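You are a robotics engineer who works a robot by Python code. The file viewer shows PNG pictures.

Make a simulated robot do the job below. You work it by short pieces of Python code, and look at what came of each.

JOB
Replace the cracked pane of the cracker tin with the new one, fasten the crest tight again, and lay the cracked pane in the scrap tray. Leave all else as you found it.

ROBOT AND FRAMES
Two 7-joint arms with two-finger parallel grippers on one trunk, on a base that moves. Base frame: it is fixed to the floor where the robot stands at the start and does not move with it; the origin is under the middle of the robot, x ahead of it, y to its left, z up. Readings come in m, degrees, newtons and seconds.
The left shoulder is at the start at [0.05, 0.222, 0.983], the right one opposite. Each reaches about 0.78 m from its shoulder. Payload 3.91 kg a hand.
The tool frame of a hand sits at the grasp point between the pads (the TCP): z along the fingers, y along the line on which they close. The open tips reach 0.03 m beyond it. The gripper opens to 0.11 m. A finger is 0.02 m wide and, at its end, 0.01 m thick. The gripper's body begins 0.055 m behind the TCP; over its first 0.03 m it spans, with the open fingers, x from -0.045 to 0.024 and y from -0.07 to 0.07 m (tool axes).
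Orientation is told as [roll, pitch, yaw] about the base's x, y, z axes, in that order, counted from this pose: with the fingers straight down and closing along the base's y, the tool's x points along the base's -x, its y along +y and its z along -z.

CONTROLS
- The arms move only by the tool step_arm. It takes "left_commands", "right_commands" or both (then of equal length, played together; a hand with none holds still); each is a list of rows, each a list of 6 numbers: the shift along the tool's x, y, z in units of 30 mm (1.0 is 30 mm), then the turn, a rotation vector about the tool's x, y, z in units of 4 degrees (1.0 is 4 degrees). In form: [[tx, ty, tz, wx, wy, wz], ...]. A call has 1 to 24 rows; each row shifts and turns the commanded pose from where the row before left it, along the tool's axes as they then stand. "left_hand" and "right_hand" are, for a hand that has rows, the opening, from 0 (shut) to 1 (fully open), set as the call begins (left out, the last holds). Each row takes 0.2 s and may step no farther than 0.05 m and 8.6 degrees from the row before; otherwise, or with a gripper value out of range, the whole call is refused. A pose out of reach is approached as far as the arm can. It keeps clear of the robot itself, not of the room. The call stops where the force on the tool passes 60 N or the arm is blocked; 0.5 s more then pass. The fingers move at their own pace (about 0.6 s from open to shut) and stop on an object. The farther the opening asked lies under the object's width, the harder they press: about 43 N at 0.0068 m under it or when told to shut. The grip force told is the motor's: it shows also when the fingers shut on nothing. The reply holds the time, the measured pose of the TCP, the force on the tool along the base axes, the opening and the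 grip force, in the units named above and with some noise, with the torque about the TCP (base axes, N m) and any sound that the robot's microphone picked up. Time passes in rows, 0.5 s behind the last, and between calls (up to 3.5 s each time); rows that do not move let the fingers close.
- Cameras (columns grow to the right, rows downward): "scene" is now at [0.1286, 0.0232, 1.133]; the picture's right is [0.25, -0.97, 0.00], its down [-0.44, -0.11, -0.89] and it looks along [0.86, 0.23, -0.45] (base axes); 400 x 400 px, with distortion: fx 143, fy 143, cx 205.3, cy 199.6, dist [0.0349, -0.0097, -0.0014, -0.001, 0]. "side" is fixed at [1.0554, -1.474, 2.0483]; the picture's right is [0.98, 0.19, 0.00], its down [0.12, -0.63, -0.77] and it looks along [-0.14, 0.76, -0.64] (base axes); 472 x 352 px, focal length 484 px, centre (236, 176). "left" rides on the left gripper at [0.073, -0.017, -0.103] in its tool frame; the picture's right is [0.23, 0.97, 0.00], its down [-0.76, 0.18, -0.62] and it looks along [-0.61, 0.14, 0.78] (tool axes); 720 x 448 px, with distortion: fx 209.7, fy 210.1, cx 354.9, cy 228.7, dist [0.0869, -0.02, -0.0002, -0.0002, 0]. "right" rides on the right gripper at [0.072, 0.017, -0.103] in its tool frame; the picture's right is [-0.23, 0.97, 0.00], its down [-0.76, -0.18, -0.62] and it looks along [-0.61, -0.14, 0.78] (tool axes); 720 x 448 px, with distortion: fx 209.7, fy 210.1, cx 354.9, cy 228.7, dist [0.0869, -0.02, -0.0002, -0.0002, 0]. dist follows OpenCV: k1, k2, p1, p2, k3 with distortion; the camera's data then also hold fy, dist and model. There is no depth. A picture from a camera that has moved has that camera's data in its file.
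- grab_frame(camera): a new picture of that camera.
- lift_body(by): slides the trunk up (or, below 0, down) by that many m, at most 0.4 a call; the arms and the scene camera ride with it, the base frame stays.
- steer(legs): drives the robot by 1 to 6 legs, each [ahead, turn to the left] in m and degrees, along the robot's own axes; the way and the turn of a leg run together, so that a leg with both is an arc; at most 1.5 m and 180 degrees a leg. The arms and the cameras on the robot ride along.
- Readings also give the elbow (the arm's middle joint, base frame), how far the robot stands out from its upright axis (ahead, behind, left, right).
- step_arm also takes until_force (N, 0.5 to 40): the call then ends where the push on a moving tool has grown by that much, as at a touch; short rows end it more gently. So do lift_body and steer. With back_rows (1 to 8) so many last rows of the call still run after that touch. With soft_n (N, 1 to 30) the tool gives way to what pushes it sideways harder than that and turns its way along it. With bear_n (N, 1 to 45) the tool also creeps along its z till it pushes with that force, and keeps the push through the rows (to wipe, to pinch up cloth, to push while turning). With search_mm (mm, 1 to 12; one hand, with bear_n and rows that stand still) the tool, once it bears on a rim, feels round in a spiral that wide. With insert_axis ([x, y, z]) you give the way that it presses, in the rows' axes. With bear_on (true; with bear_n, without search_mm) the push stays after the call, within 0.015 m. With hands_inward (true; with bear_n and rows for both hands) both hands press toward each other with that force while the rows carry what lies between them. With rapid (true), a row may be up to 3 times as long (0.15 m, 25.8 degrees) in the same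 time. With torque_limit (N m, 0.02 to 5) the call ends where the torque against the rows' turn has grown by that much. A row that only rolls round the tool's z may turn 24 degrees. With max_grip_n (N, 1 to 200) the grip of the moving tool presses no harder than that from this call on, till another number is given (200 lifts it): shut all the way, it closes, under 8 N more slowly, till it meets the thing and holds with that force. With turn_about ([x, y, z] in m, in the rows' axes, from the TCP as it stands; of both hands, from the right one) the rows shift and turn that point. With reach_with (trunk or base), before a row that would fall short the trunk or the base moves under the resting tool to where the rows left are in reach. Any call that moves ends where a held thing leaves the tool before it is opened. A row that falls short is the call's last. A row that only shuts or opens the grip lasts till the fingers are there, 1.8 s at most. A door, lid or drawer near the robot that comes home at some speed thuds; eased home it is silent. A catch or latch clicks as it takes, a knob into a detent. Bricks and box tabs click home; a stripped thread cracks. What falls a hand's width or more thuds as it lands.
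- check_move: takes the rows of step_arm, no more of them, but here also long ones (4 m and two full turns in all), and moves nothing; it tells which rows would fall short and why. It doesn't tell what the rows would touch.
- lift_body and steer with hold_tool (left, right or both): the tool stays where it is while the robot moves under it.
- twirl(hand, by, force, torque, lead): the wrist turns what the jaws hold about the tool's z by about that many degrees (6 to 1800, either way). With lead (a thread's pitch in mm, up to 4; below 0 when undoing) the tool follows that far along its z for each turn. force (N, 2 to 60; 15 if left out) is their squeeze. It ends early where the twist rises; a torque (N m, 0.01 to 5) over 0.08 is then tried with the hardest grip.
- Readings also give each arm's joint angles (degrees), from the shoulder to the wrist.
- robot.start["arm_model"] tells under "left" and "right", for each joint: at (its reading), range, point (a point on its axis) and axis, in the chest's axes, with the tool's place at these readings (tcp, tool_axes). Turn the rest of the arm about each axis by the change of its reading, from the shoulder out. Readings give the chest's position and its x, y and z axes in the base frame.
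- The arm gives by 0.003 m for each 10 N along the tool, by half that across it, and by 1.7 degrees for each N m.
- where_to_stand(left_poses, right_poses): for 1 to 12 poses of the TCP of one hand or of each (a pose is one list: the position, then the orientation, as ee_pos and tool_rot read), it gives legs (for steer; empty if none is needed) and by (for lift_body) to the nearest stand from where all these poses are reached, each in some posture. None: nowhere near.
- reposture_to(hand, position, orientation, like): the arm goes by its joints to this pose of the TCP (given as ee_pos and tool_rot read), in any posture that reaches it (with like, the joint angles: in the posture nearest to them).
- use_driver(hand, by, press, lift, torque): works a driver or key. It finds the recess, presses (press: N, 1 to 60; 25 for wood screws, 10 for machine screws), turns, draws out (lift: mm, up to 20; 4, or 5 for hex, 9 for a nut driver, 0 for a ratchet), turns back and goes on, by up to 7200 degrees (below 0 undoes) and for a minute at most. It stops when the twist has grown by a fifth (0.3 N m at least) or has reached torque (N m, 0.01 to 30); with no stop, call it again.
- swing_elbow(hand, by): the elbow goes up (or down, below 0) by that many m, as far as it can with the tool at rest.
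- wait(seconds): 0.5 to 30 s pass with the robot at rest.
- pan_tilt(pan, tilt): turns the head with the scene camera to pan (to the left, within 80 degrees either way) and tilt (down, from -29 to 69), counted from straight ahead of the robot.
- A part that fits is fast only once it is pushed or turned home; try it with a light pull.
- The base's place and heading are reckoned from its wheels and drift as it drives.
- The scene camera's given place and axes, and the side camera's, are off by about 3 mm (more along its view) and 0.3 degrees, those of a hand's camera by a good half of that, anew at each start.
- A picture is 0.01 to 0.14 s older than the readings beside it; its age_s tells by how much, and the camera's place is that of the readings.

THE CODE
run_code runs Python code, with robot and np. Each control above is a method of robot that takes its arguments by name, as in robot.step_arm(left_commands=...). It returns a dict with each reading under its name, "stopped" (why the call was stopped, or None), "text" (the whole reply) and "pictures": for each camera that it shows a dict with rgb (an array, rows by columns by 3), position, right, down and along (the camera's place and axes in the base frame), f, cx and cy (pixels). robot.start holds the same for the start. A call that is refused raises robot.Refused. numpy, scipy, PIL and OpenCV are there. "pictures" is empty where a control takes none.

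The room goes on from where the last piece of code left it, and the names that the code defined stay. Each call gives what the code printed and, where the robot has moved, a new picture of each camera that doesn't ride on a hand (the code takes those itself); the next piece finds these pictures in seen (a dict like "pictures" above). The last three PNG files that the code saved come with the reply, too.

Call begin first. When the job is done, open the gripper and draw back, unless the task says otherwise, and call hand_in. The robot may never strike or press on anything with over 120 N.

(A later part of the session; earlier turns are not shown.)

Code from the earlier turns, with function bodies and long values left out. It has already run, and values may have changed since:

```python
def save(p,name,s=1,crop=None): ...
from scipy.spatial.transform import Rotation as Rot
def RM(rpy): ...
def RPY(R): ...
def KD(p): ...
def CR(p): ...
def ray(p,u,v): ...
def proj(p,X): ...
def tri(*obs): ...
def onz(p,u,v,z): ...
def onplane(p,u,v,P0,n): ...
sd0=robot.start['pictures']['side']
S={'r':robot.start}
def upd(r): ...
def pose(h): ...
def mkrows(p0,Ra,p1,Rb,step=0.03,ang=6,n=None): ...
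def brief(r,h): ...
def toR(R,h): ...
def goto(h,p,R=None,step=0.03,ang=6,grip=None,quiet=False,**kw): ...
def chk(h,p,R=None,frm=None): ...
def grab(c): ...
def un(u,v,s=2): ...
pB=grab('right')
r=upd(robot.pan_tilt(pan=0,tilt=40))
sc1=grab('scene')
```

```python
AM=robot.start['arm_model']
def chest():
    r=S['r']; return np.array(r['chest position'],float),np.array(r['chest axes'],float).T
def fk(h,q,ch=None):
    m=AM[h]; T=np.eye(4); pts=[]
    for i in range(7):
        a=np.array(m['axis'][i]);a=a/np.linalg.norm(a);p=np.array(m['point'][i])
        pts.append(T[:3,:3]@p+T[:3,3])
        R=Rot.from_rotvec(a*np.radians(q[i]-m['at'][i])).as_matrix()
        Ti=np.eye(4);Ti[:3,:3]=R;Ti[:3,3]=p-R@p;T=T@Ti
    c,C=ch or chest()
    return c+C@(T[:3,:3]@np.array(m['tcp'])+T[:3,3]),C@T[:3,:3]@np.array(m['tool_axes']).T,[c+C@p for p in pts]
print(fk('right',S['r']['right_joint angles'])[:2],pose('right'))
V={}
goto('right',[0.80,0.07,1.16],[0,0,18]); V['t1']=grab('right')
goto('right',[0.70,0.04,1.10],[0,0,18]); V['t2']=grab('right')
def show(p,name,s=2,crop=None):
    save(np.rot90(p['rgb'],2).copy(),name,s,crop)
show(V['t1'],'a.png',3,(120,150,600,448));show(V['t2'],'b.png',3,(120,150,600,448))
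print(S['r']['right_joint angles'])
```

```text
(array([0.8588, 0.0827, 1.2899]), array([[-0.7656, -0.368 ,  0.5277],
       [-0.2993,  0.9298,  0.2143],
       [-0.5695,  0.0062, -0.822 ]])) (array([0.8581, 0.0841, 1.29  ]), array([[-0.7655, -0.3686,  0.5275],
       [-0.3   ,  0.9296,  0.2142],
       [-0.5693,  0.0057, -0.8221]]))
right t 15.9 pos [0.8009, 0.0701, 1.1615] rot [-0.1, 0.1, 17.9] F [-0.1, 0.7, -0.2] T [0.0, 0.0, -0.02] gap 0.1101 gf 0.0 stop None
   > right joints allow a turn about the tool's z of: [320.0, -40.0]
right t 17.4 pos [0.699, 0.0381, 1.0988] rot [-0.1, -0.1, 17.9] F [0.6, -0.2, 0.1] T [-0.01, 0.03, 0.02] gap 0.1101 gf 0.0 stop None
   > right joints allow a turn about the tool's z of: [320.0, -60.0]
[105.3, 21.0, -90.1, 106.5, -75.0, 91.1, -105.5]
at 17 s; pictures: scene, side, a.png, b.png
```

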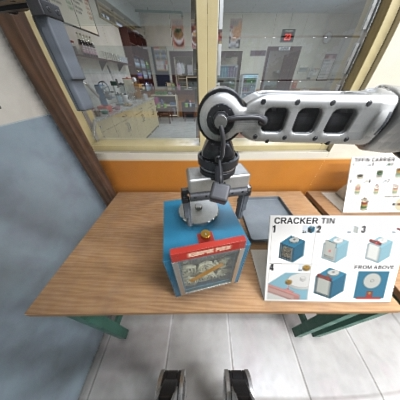

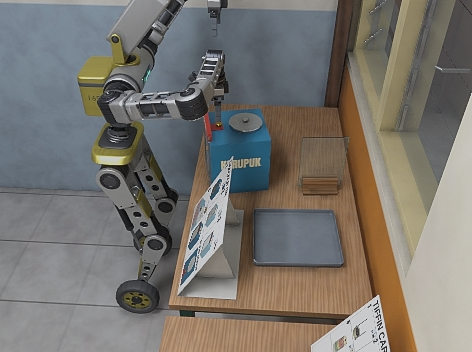

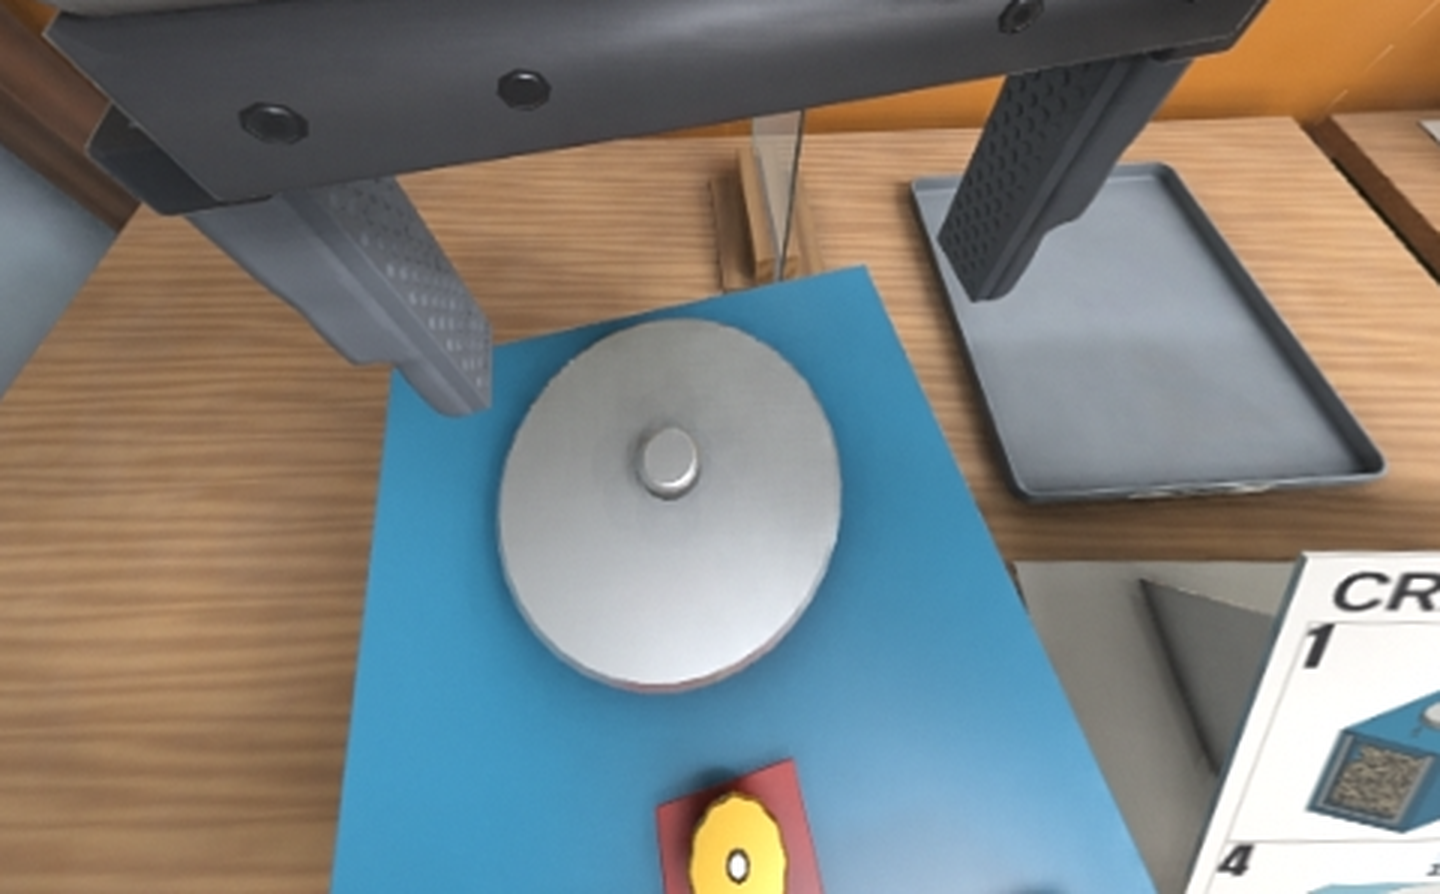

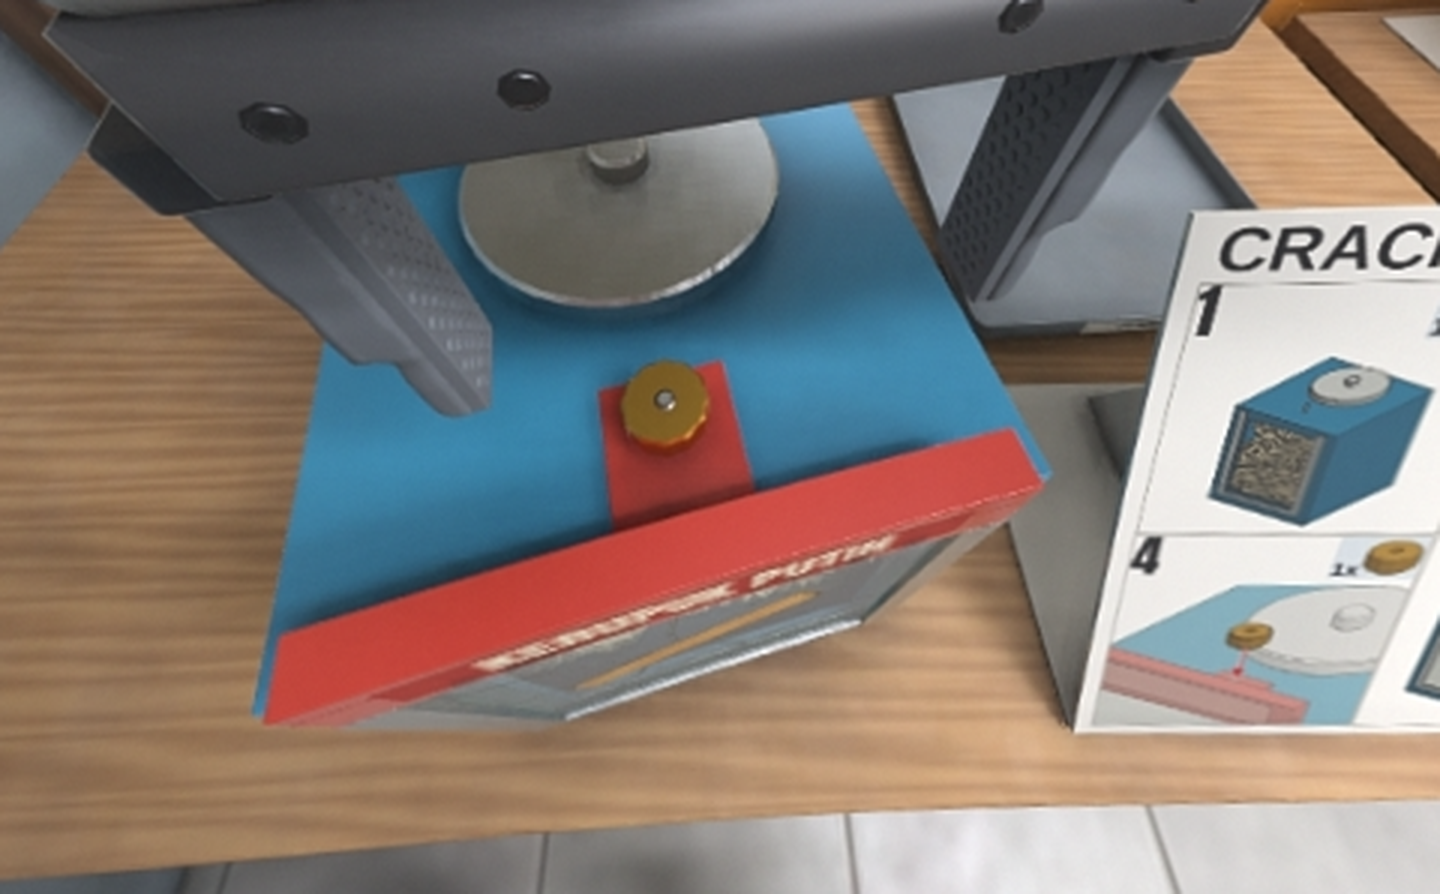

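```python
def D(p,U,Vv,s=3,o=(120,150)):
    return (p,719-(o[0]+(U+.5)/s-.5),447-(o[1]+(Vv+.5)/s-.5))
def invD(p,X,s=3,o=(120,150)):
    uv=proj(p,X); return np.c_[(719-uv[:,0]-o[0]+.5)*s-.5,(447-uv[:,1]-o[1]+.5)*s-.5]
print('stud',tri(D(V['t1'],738,865),D(V['t2'],665,399)))
print('tabL',tri(D(V['t1'],656,806),D(V['t2'],599,392)))
print('tabR',tri(D(V['t1'],793,758),D(V['t2'],722,361)))
print('tray nearL',tri(D(V['t1'],1020,494),D(V['t2'],975,328)))
print('plac TL',tri(D(V['t1'],1303,552),D(V['t2'],1191,211)))
goto('right',[0.70,0.05,1.10],[0,0,-72],ang=8); V['t3']=grab('right')
goto('right',[0.68,0.05,1.10],[0,0,-162],ang=8); V['t4']=grab('right')
show(V['t3'],'a.png',3,(120,150,600,448));show(V['t4'],'b.png',3,(120,150,600,448))
```

```text
stud (array([0.6991, 0.0594, 1.0085]), [0.0003, 0.0003])
tabL (array([0.707 , 0.085 , 0.9903]), [0.0004, 0.0004])
tabR (array([0.7209, 0.0436, 0.9916]), [0.0004, 0.0004])
tray nearL (array([ 0.874 , -0.136 ,  0.7577]), [0.0013, 0.0013])
plac TL (array([ 0.7935, -0.1314,  1.0046]), [0.0003, 0.0003])
right t 20.2 pos [0.7007, 0.0515, 1.0982] rot [0.0, 0.0, -71.9] F [0.3, -0.7, -0.1] T [-0.02, -0.02, 0.01] gap 0.1101 gf 0.1 stop None
   > right joints allow a turn about the tool's z of: [230.0, -150.0]
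right t 23.1 pos [0.6787, 0.05, 1.102] rot [-0.3, 0.2, -162.0] F [0.1, 0.1, -0.6] T [0.0, -0.02, 0.0] gap 0.1101 gf 0.0 stop None
   > right joints allow a turn about the tool's z of: [140.0, -250.0]
at 23 s; pictures: scene, side, a.png, b.png
```

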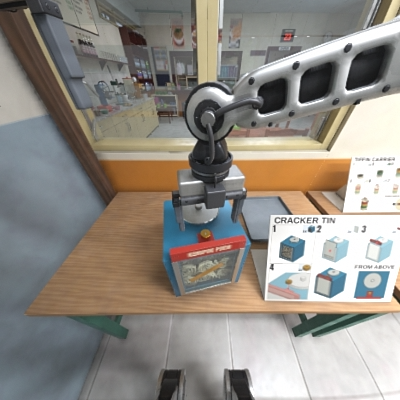

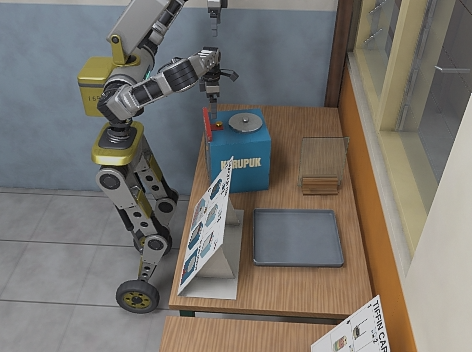

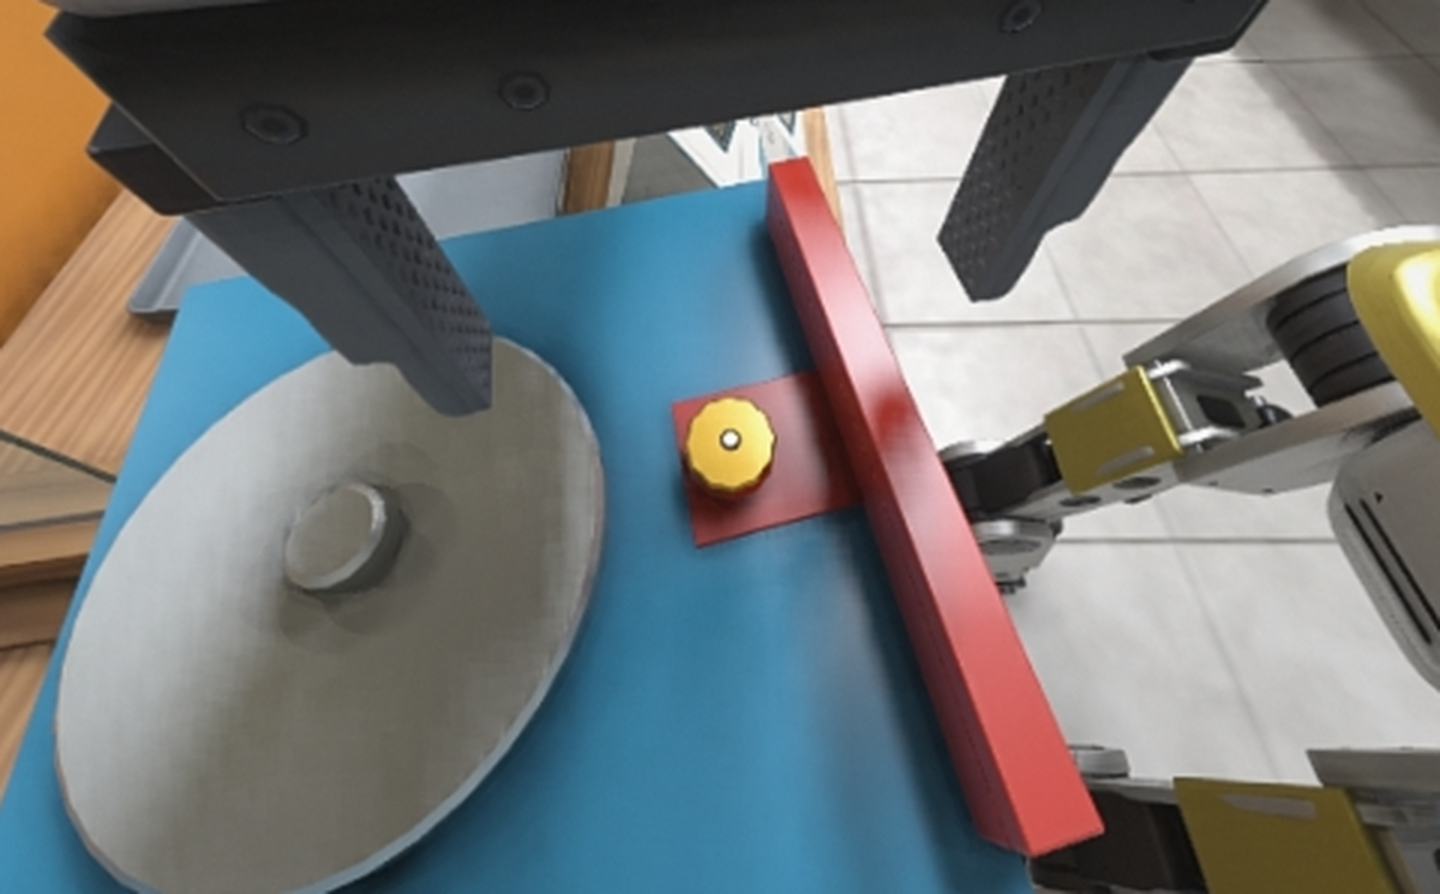

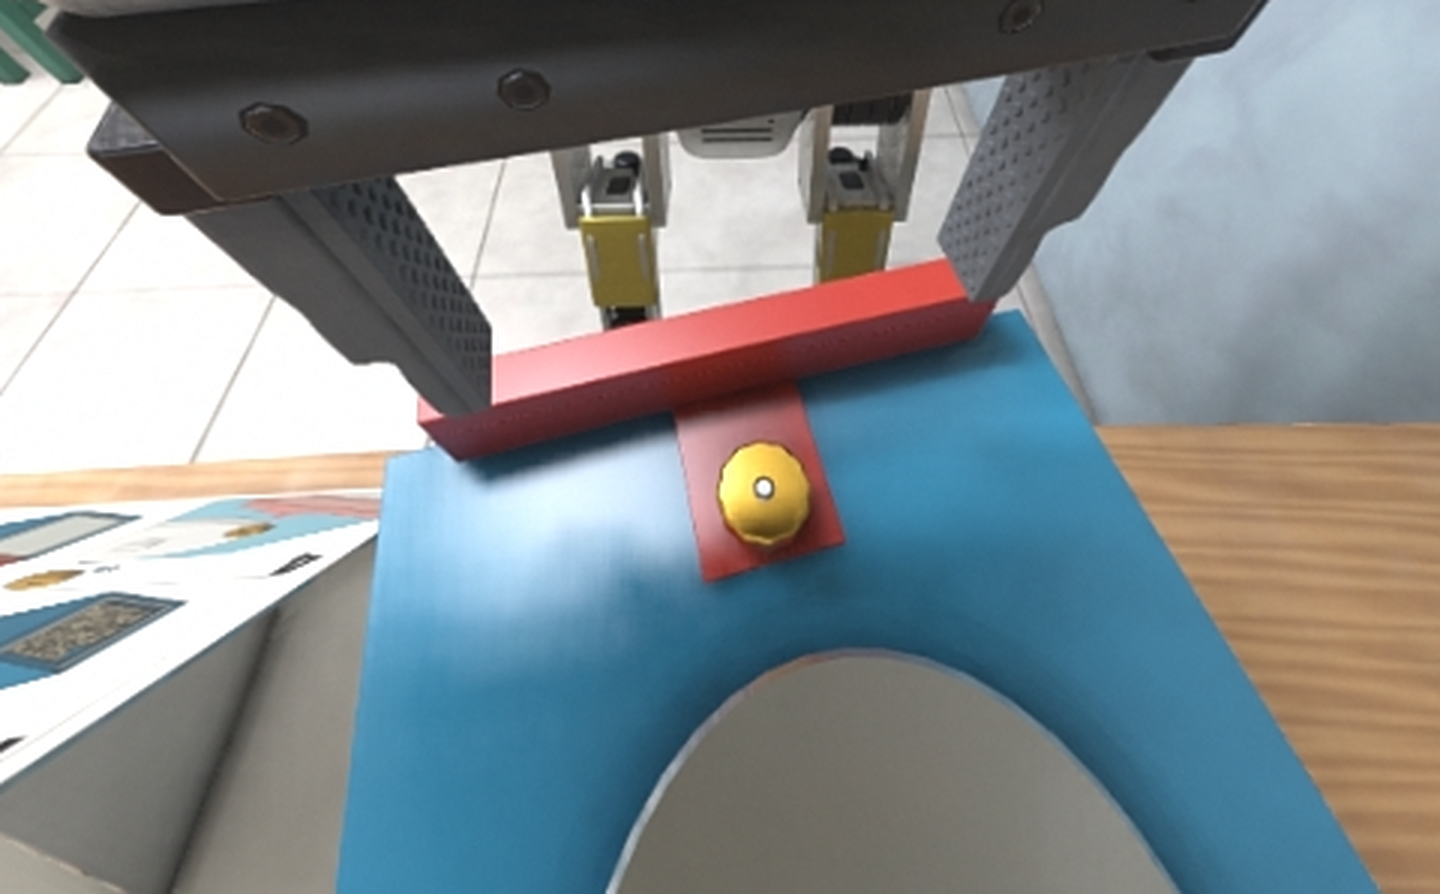

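```python
from scipy.optimize import least_squares
OBS={
'stud':[('t1',738,865),('t2',665,399),('t3',731,438),('t4',764,487)],
'tabL':[('t1',656,806),('t2',599,392),('t3',697,547),('t4',845,542)],
'tabR':[('t1',793,758),('t2',722,361),('t3',671,405),('t4',705,582)],
'crFL':[('t2',264,723),('t3',1104,831)],
'crBL':[('t2',281,635),('t3',1029,857)],
'crFR':[('t2',1043,482),('t3',806,157),('t4',418,398)],
'crBR':[('t2',1009,429),('t3',769,164),('t4',418,421)],
'tinFL':[('t2',254,714),('t4',1018,309)],
'tinFR':[('t2',1053,475),('t4',386,458)],
'tinBR':[('t1',864,265),('t3',188,286)],
'plac':[('t1',1303,552),('t2',1191,211)],
}
def corr(p,c):
    q=dict(p); C=CR(p); q['position']=np.array(p['position'])+C@c[:3]; C2=C@Rot.from_rotvec(c[3:6]).as_matrix()
    q['right'],q['down'],q['along']=C2.T; return q
def BA(OBS):
    names=list(OBS); vs=sorted({o[0] for n in names for o in OBS[n]})
    X0=np.array([tri(*[D(V[v],a,b) for v,a,b in OBS[n]])[0] for n in names])
    def res(x):
        c=x[:6];dv=x[6:6+6*len(vs)].reshape(-1,6);X=x[6+6*len(vs):].reshape(-1,3);o=[]
        P={v:corr(V[v],c+dv[i]) for i,v in enumerate(vs)}
        for n,Xi in zip(names,X):
            for v,a,b in OBS[n]: o+=list((invD(P[v],Xi)[0]-[a,b])/1.2)
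        o+=list(c[:3]/0.0018)+list(c[3:]/np.radians(0.2))+list((dv[:,:3]/0.0003).ravel())+list((dv[:,3:]/np.radians(0.08)).ravel())
        return np.array(o)
    s=least_squares(res,np.r_[np.zeros(6+6*len(vs)),X0.ravel()],x_scale=1e-3)
    print('cam',s.x[:3]*1000,np.degrees(s.x[3:6]),'cost',s.cost,len(s.fun))
    return s.x[:6],dict(zip(names,s.x[6+6*len(vs):].reshape(-1,3)))
cR,PT=BA(OBS)
for k,v in PT.items(): print(k,v)
for a,b in [('crFL','crFR'),('crBL','crBR'),('tinFL','tinFR'),('tabL','tabR')]:
    d=PT[a]-PT[b]; print(a,np.linalg.norm(d),np.degrees(np.arctan2(-d[0],d[1])),(PT[a]+PT[b])/2)
```

```text
cam [-0.3303  1.0379  0.7653] [0.0986 0.0796 0.2583] cost 54.89090931742356 90
stud [0.7001 0.06   1.0093]
tabL [0.7081 0.0856 0.9908]
tabR [0.7218 0.0445 0.9916]
crFL [0.6208 0.1315 1.0231]
crBL [0.6356 0.1366 1.0223]
crFR [ 0.6826 -0.0469  1.0177]
crBR [ 0.6936 -0.0383  1.0251]
tinFL [0.6215 0.1547 0.9879]
tinFR [ 0.694  -0.0624  0.9902]
tinBR [0.909  0.0113 0.9908]
plac [ 0.7939 -0.1309  1.0037]
crFL 0.1888408187016597 19.112290533768824 [0.6517 0.0423 1.0204]
crBL 0.18436369939660857 18.336569496261063 [0.6646 0.0492 1.0237]
tinFL 0.2289026201560601 18.478971493941813 [0.6578 0.0462 0.9891]
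tabL 0.043363885979681945 18.519438318783855 [0.715  0.0651 0.9912]
at 23 s; pictures: none, as the robot has not moved
```

```python
goto('right',[0.80,0.0,1.15],[0,0,-20],ang=8)
goto('right',[0.93,-0.02,1.12],[0,-10,0]); V['p1']=grab('right')
goto('right',[0.97,-0.14,1.10],[0,-10,35]); V['p2']=grab('right')
show(V['p1'],'a.png',3,(120,150,600,448));show(V['p2'],'b.png',3,(120,150,600,448))
print(S['r']['right_joint angles'])
```

```text
right t 27.2 pos [0.8011, -0.0008, 1.1492] rot [-0.3, 0.5, -19.6] F [0.0, 0.3, 0.0] T [-0.03, -0.07, -0.01] gap 0.1101 gf 0.1 stop None
   > right joints allow a turn about the tool's z of: [290.0, -80.0]
right t 28.8 pos [0.9289, -0.0202, 1.1204] rot [-0.3, -10.4, 0.0] F [0.3, 0.1, -0.2] T [0.0, 0.01, 0.0] gap 0.1101 gf 0.1 stop None
   > right joints allow a turn about the tool's z of: [300.0, -40.0]
right t 30.3 pos [0.9622, -0.1164, 1.1048] rot [0.1, -10.2, 27.9] F [0.3, -0.2, -0.3] T [-0.01, 0.04, -0.04] gap 0.1101 gf 0.1 stop None
   > right hand out of reach, approached as far as the arm can: row 5 (row 5: joint 7 at its end (1 is at the shoulder); short by 0.004 m and 1.0 degrees)
   > right joints allow a turn about the tool's z of: [340.0, 0.0]
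[100.5, 27.4, -91.9, 56.0, -85.2, 87.5, -172.4]
at 30 s; pictures: scene, side, a.png, b.png
```

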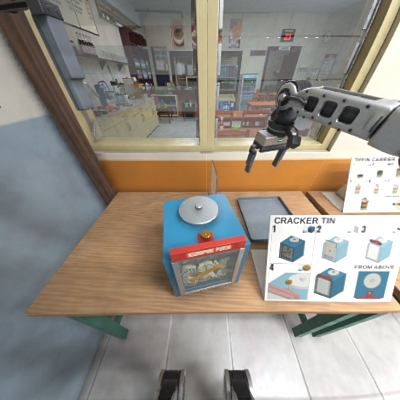

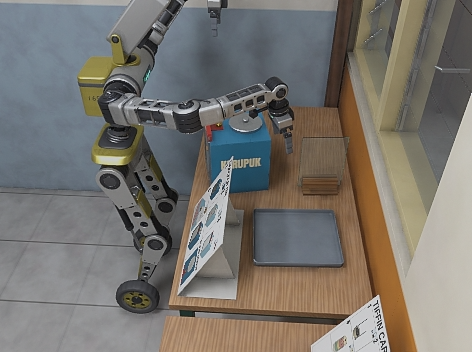

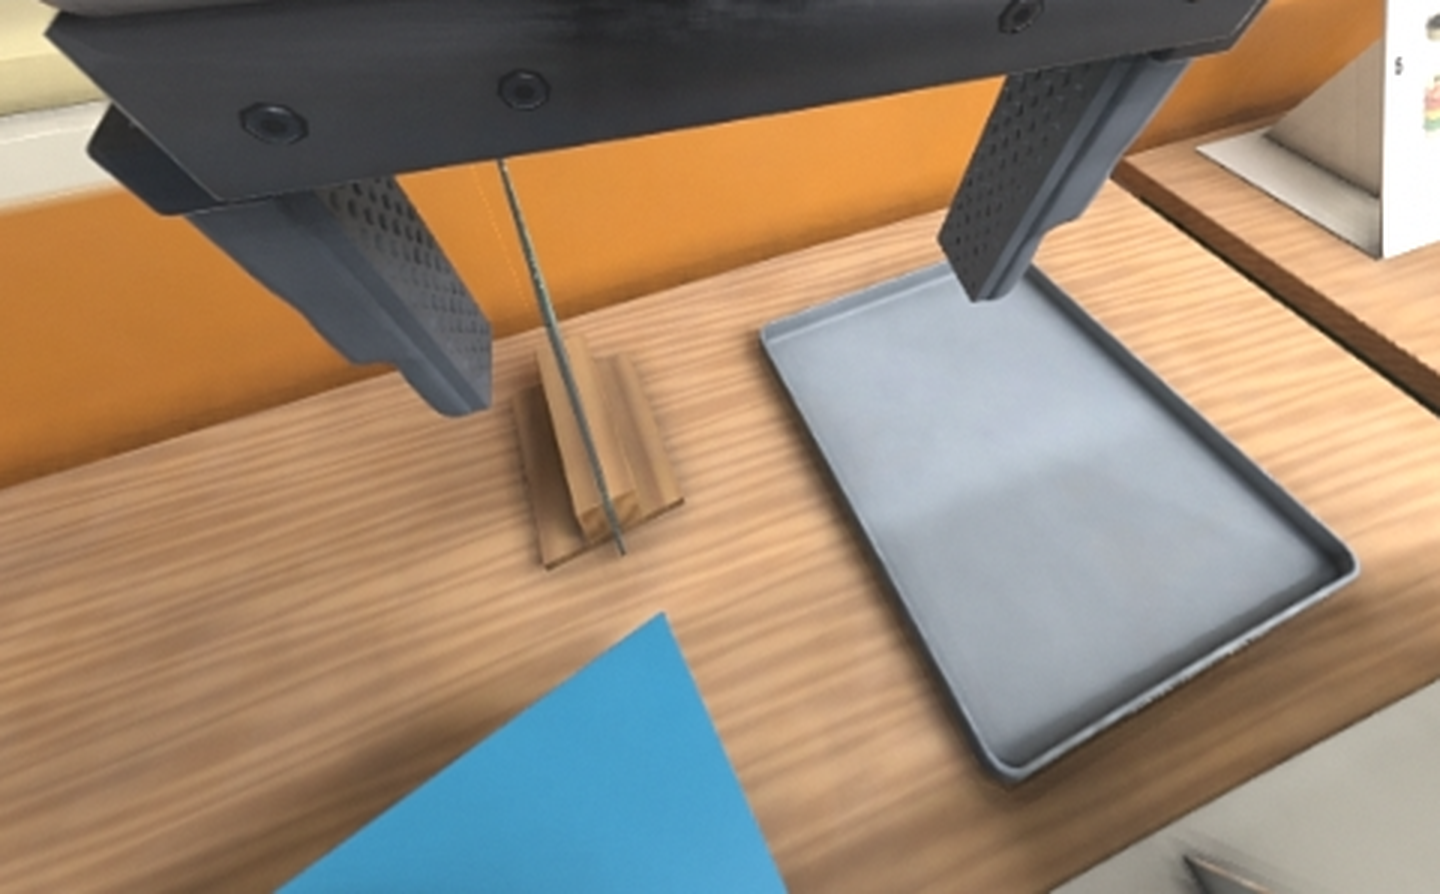

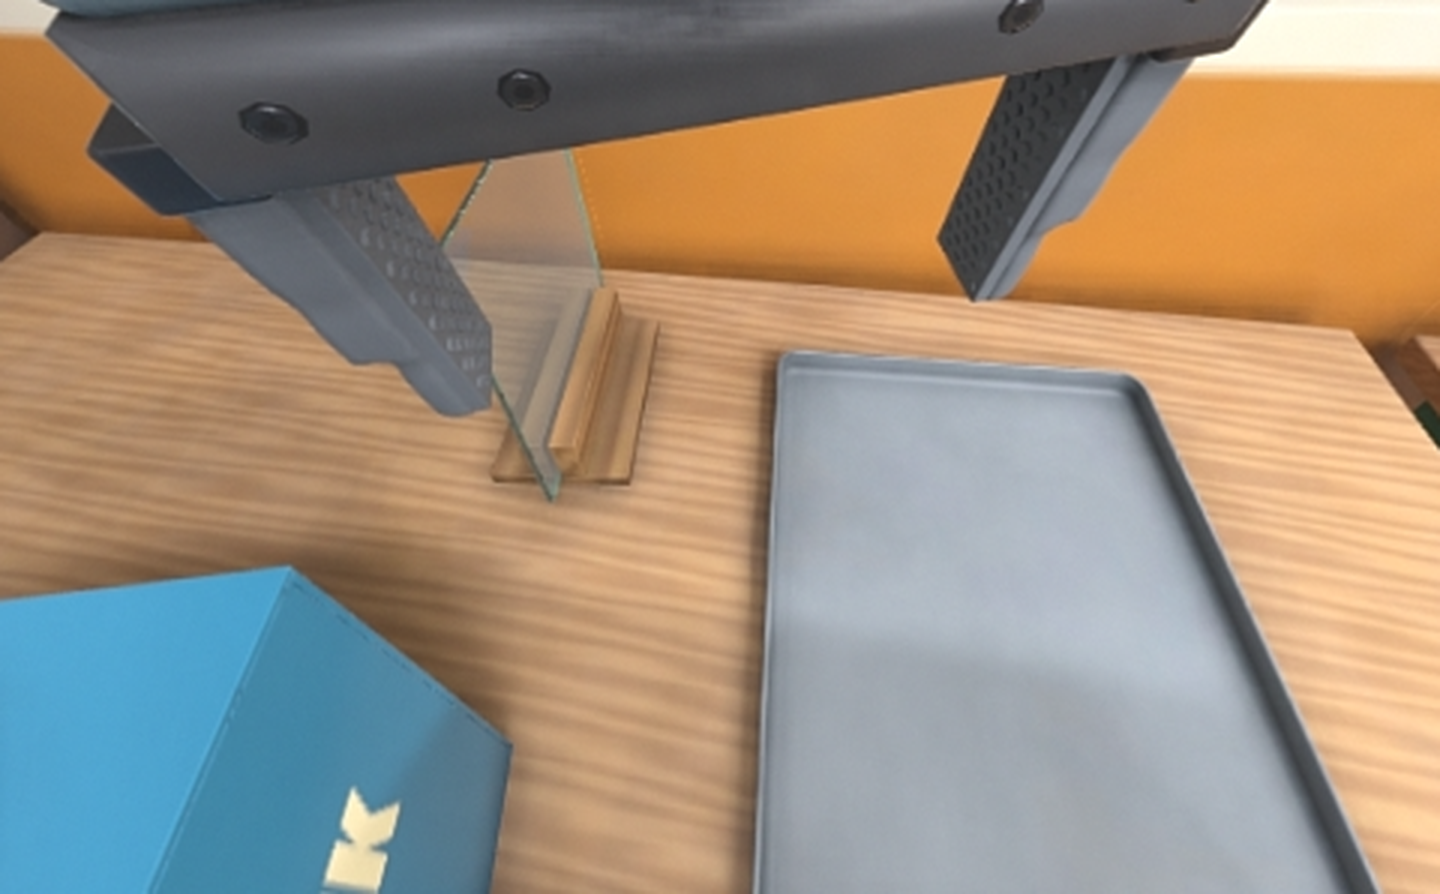

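```python
goto('right',[0.96,-0.07,1.09],[0,-25,20]); V['p3']=grab('right')
show(V['p3'],'a.png',3,(120,150,600,448))
def W(k,U,Vv,**kw): return D(corr(V[k],cR),U,Vv,**kw)
print('pane bottom near',tri(W('p1',622,553),W('p2',552,499)))
print('stand NL',tri(W('p1',546,568),W('p2',492,480)))
print('stand NR',tri(W('p1',684,501),W('p2',631,484)))
print('tray FL',tri(W('p1',760,333),W('p2',781,353)))
for k,uv in dict(FL=('p1',758,330),NL=('p1',1008,783),NR=('p1',1363,568),FR=('p2',1136,373)).items(): print(k,onz(*W(*uv),0.757))
print('tin BR bottom',onz(*W('p2',511,745),0.737))
```

```text
right t 31.5 pos [0.9611, -0.0689, 1.0907] rot [0.0, -25.3, 20.0] F [0.2, 0.2, -0.4] T [0.05, 0.01, 0.0] gap 0.1101 gf 0.1 stop None
   > right joints allow a turn about the tool's z of: [320.0, -20.0]
pane bottom near (array([1.0319, 0.0504, 0.747 ]), [0.0006, 0.0006])
stand NL (array([1.0366, 0.1011, 0.7435]), [0.0002, 0.0002])
stand NR (array([1.0591, 0.0038, 0.7361]), [0.0001, 0.0001])
tray FL (array([ 1.1719, -0.0844,  0.7641]), [0.0017, 0.0017])
FL [ 1.1786 -0.0849  0.757 ]
NL [ 0.8734 -0.1356  0.757 ]
NR [ 0.917  -0.3955  0.757 ]
FR [ 1.2255 -0.3467  0.757 ]
tin BR bottom [0.9131 0.0141 0.737 ]
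at 32 s; pictures: scene, side, a.png
```

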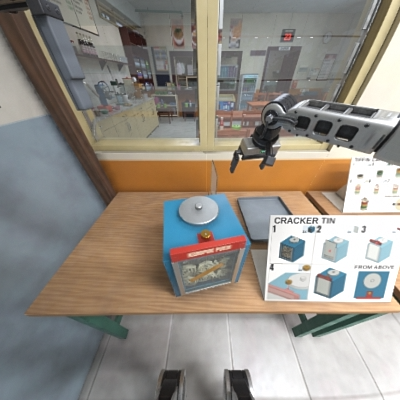

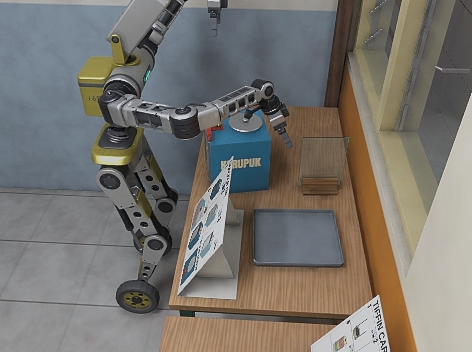

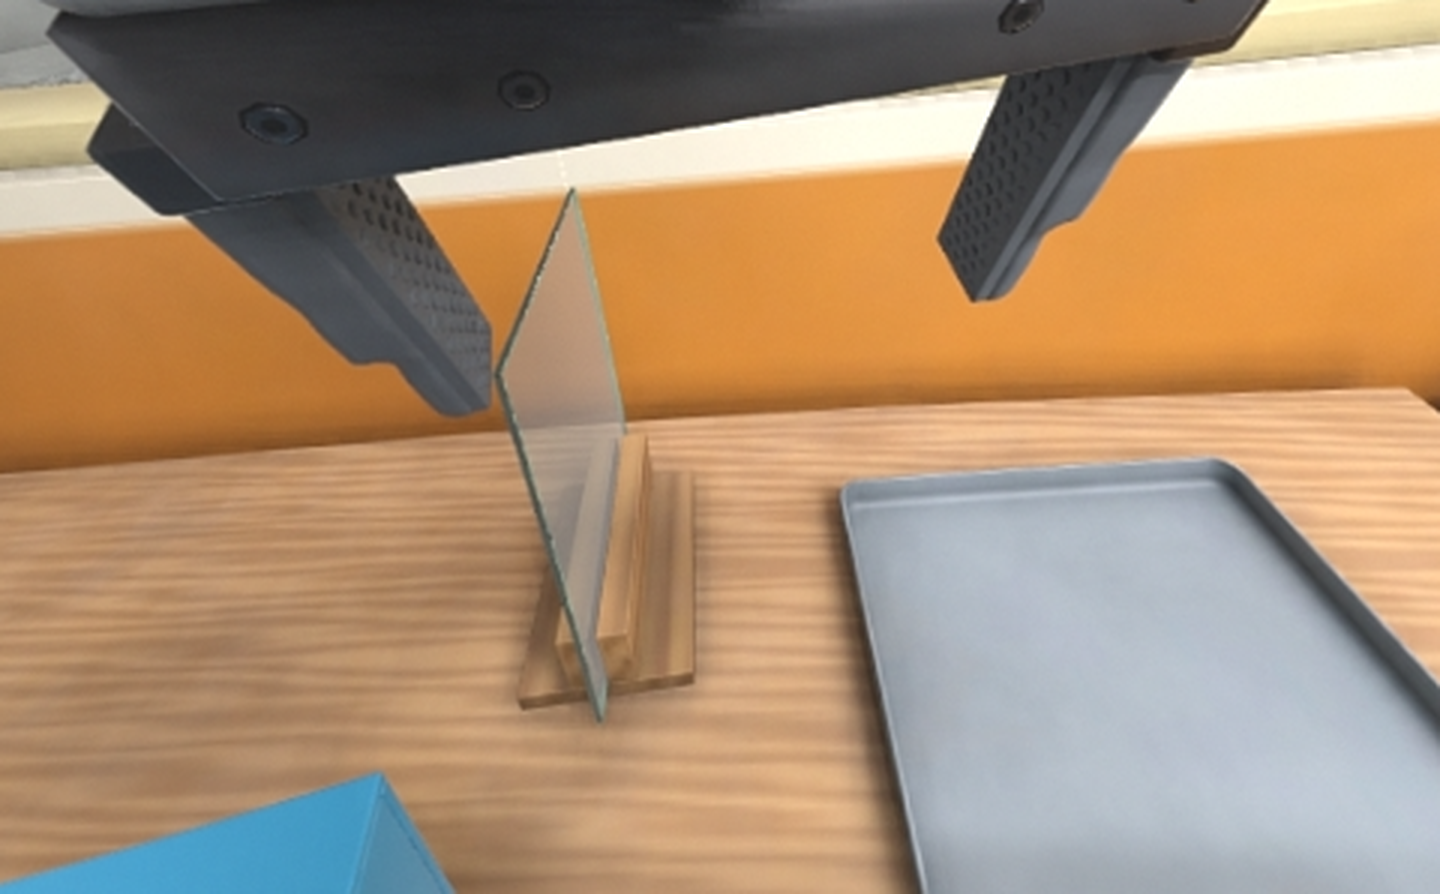

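```python
print('near bot',tri(W('p1',622,553),W('p2',552,499),W('p3',601,721)))
print('near top',tri(W('p3',499,375),(sd0,150+610/4-.4,80+229/4-.4),(sc1,60+630/4-.4,80+385/4-.4)))
print('far top',tri(W('p3',573,189),(sd0,150+796/4-.4,80+230/4-.4),(sc1,60+611/4-.4,80+320/4-.4)))
def ik(h,p,R,q0,ch=None):
    R=toR(R,h); rg=np.array(AM[h]['range']); q0=np.clip(np.array(q0,float),rg[:,0]+1e-3,rg[:,1]-1e-3)
    def f(q):
        a,B,_=fk(h,q,ch); return np.r_[(a-p)*1000,np.degrees(Rot.from_matrix(R.T@B).as_rotvec())*3,(q-q0)*0.003]
    s=least_squares(f,q0,bounds=(rg[:,0],rg[:,1]),max_nfev=60)
    return s.x,np.linalg.norm(s.fun[:6])
def mkch(x,y,hd,z): return np.array([x,y,z]),Rot.from_euler('z',hd,degrees=True).as_matrix()
for h in ('left','right'):
  q=S['r'][h+'_joint angles']
  for nm,p,R in [('newpane0',[1.11,0.07,1.02],[0,0,13]),('newpane20',[1.10,0.07,1.015],[0,-20,13]),('newpane30',[1.09,0.07,1.015],[0,-30,13]),('in',[0.655,0.046,1.025],[0,0,-71.5]),('out',[0.655,0.046,1.29],[0,0,-71.5]),('out2',[0.655,0.046,1.29],[0,0,108.5])]:
    for ch in (chest(),mkch(0.42,0.03,7,1.22)):
      qq,e=ik(h,np.array(p),R,q,ch); print(h,nm,qq.round(0),round(e,1))
```

```text
near bot (array([1.0324, 0.0503, 0.7456]), [0.0005, 0.0009, 0.0008])
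near top (array([1.023 , 0.0439, 0.9977]), [0.0058, 0.003, 0.005])
far top (array([1.1945, 0.08  , 0.9949]), [0.005, 0.0019, 0.0048])
left newpane0 [ 88. -16. -85.   8.  82. -59.  31.] 129.1
left newpane0 [ 88. -19. -81.   8.  79. -72.  33.] 72.0
left newpane20 [ 86. -18. -81.   8.  67. -52.  35.] 86.5
left newpane20 [ 86. -22. -84.   8.  69. -65.  38.] 28.7
left newpane30 [ 85. -19. -84.   8.  62. -49.  39.] 62.8
left newpane30 [ 86. -23. -92.   9.  69. -62.  44.] 5.1
left in [ 106.   13. -102.  112.  101.  -77.   18.] 0.0
left in [ 105.    8. -101.  127.   97.  -74.   37.] 0.0
left out [ 129.   11.  -81.   86.  128. -106.    6.] 0.0
left out [132.  13. -77. 103. 135. -99.  21.] 0.0
left out2 [ 158.    6. -119.   86.  158.  -87.  161.] 0.0
left out2 [ 167.    9. -113.  103.  164.  -81.  170.] 0.0
right newpane0 [  89.  -10.  -92.    8.  -90.   63. -168.] 112.1
right newpane0 [  89.  -12.  -94.    8.  -87.   76. -166.] 52.0
right newpane20 [  87.  -11.  -82.    8. -105.   54. -166.] 64.8
right newpane20 [  87.  -13.  -90.    8.  -97.   67. -164.] 3.1
right newpane30 [  86.  -12.  -79.    8. -111.   50. -164.] 38.6
right newpane30 [  89.    5.  -98.   47. -105.   60. -138.] 0.0
right in [ 107.   17. -104.  116.  -79.   76.   -7.] 0.0
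right in [ 103.   14. -101.  131.  -85.   76.   14.] 0.0
right out [135.  15. -89.  90. -46. 102. -23.] 0.0
right out [142.  19. -88. 107. -37.  93. -11.] 0.0
right out2 [ 112.   12.  -59.   98.  -63.  115. -172.] 44.3
right out2 [ 117.   12.  -61.  107.  -52.  112. -172.] 0.0
at 32 s; pictures: none, as the robot has not moved
```

```python
goto('right',[0.72,-0.22,1.20],[0,0,-30],ang=8)
goto('right',[0.60,-0.25,1.12],[0,0,-100],ang=8); V['b1']=grab('right')
show(V['b1'],'a.png',2)
r=upd(robot.pan_tilt(pan=0,tilt=69)); sc2=grab('scene'); save(sc2,'b.png',3)
print({k:v for k,v in sc2.items() if k!='rgb'})
save(grab('side'),'c.png',4,(60,0,300,330))
```

```text
right t 34.2 pos [0.7196, -0.2195, 1.1997] rot [0.2, 0.0, -30.1] F [-0.4, -1.4, -0.9] T [0.0, 0.01, 0.01] gap 0.1101 gf 0.0 stop None
   > right joints allow a turn about the tool's z of: [270.0, -80.0]
right t 36.5 pos [0.6004, -0.2507, 1.1207] rot [-0.2, -0.2, -99.9] F [0.6, -0.4, -0.4] T [0.0, 0.0, -0.01] gap 0.1101 gf 0.0 stop None
   > right joints allow a turn about the tool's z of: [180.0, -150.0]
{'position': array([0.4277, 0.0308, 1.296 ]), 'right': array([ 0.1191, -0.9929,  0.    ]), 'down': array([-0.925 , -0.111 , -0.3635]), 'along': array([ 0.3609,  0.0433, -0.9316]), 'f': 143.0, 'cx': 205.3, 'cy': 199.6, 'fy': 143.0, 'dist': array([ 0.0349, -0.0097, -0.0014, -0.001 ,  0.    ]), 'model': 'radial', 'age_s': 0.114}
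at 38 s; pictures: scene, side, a.png, b.png, c.png
```

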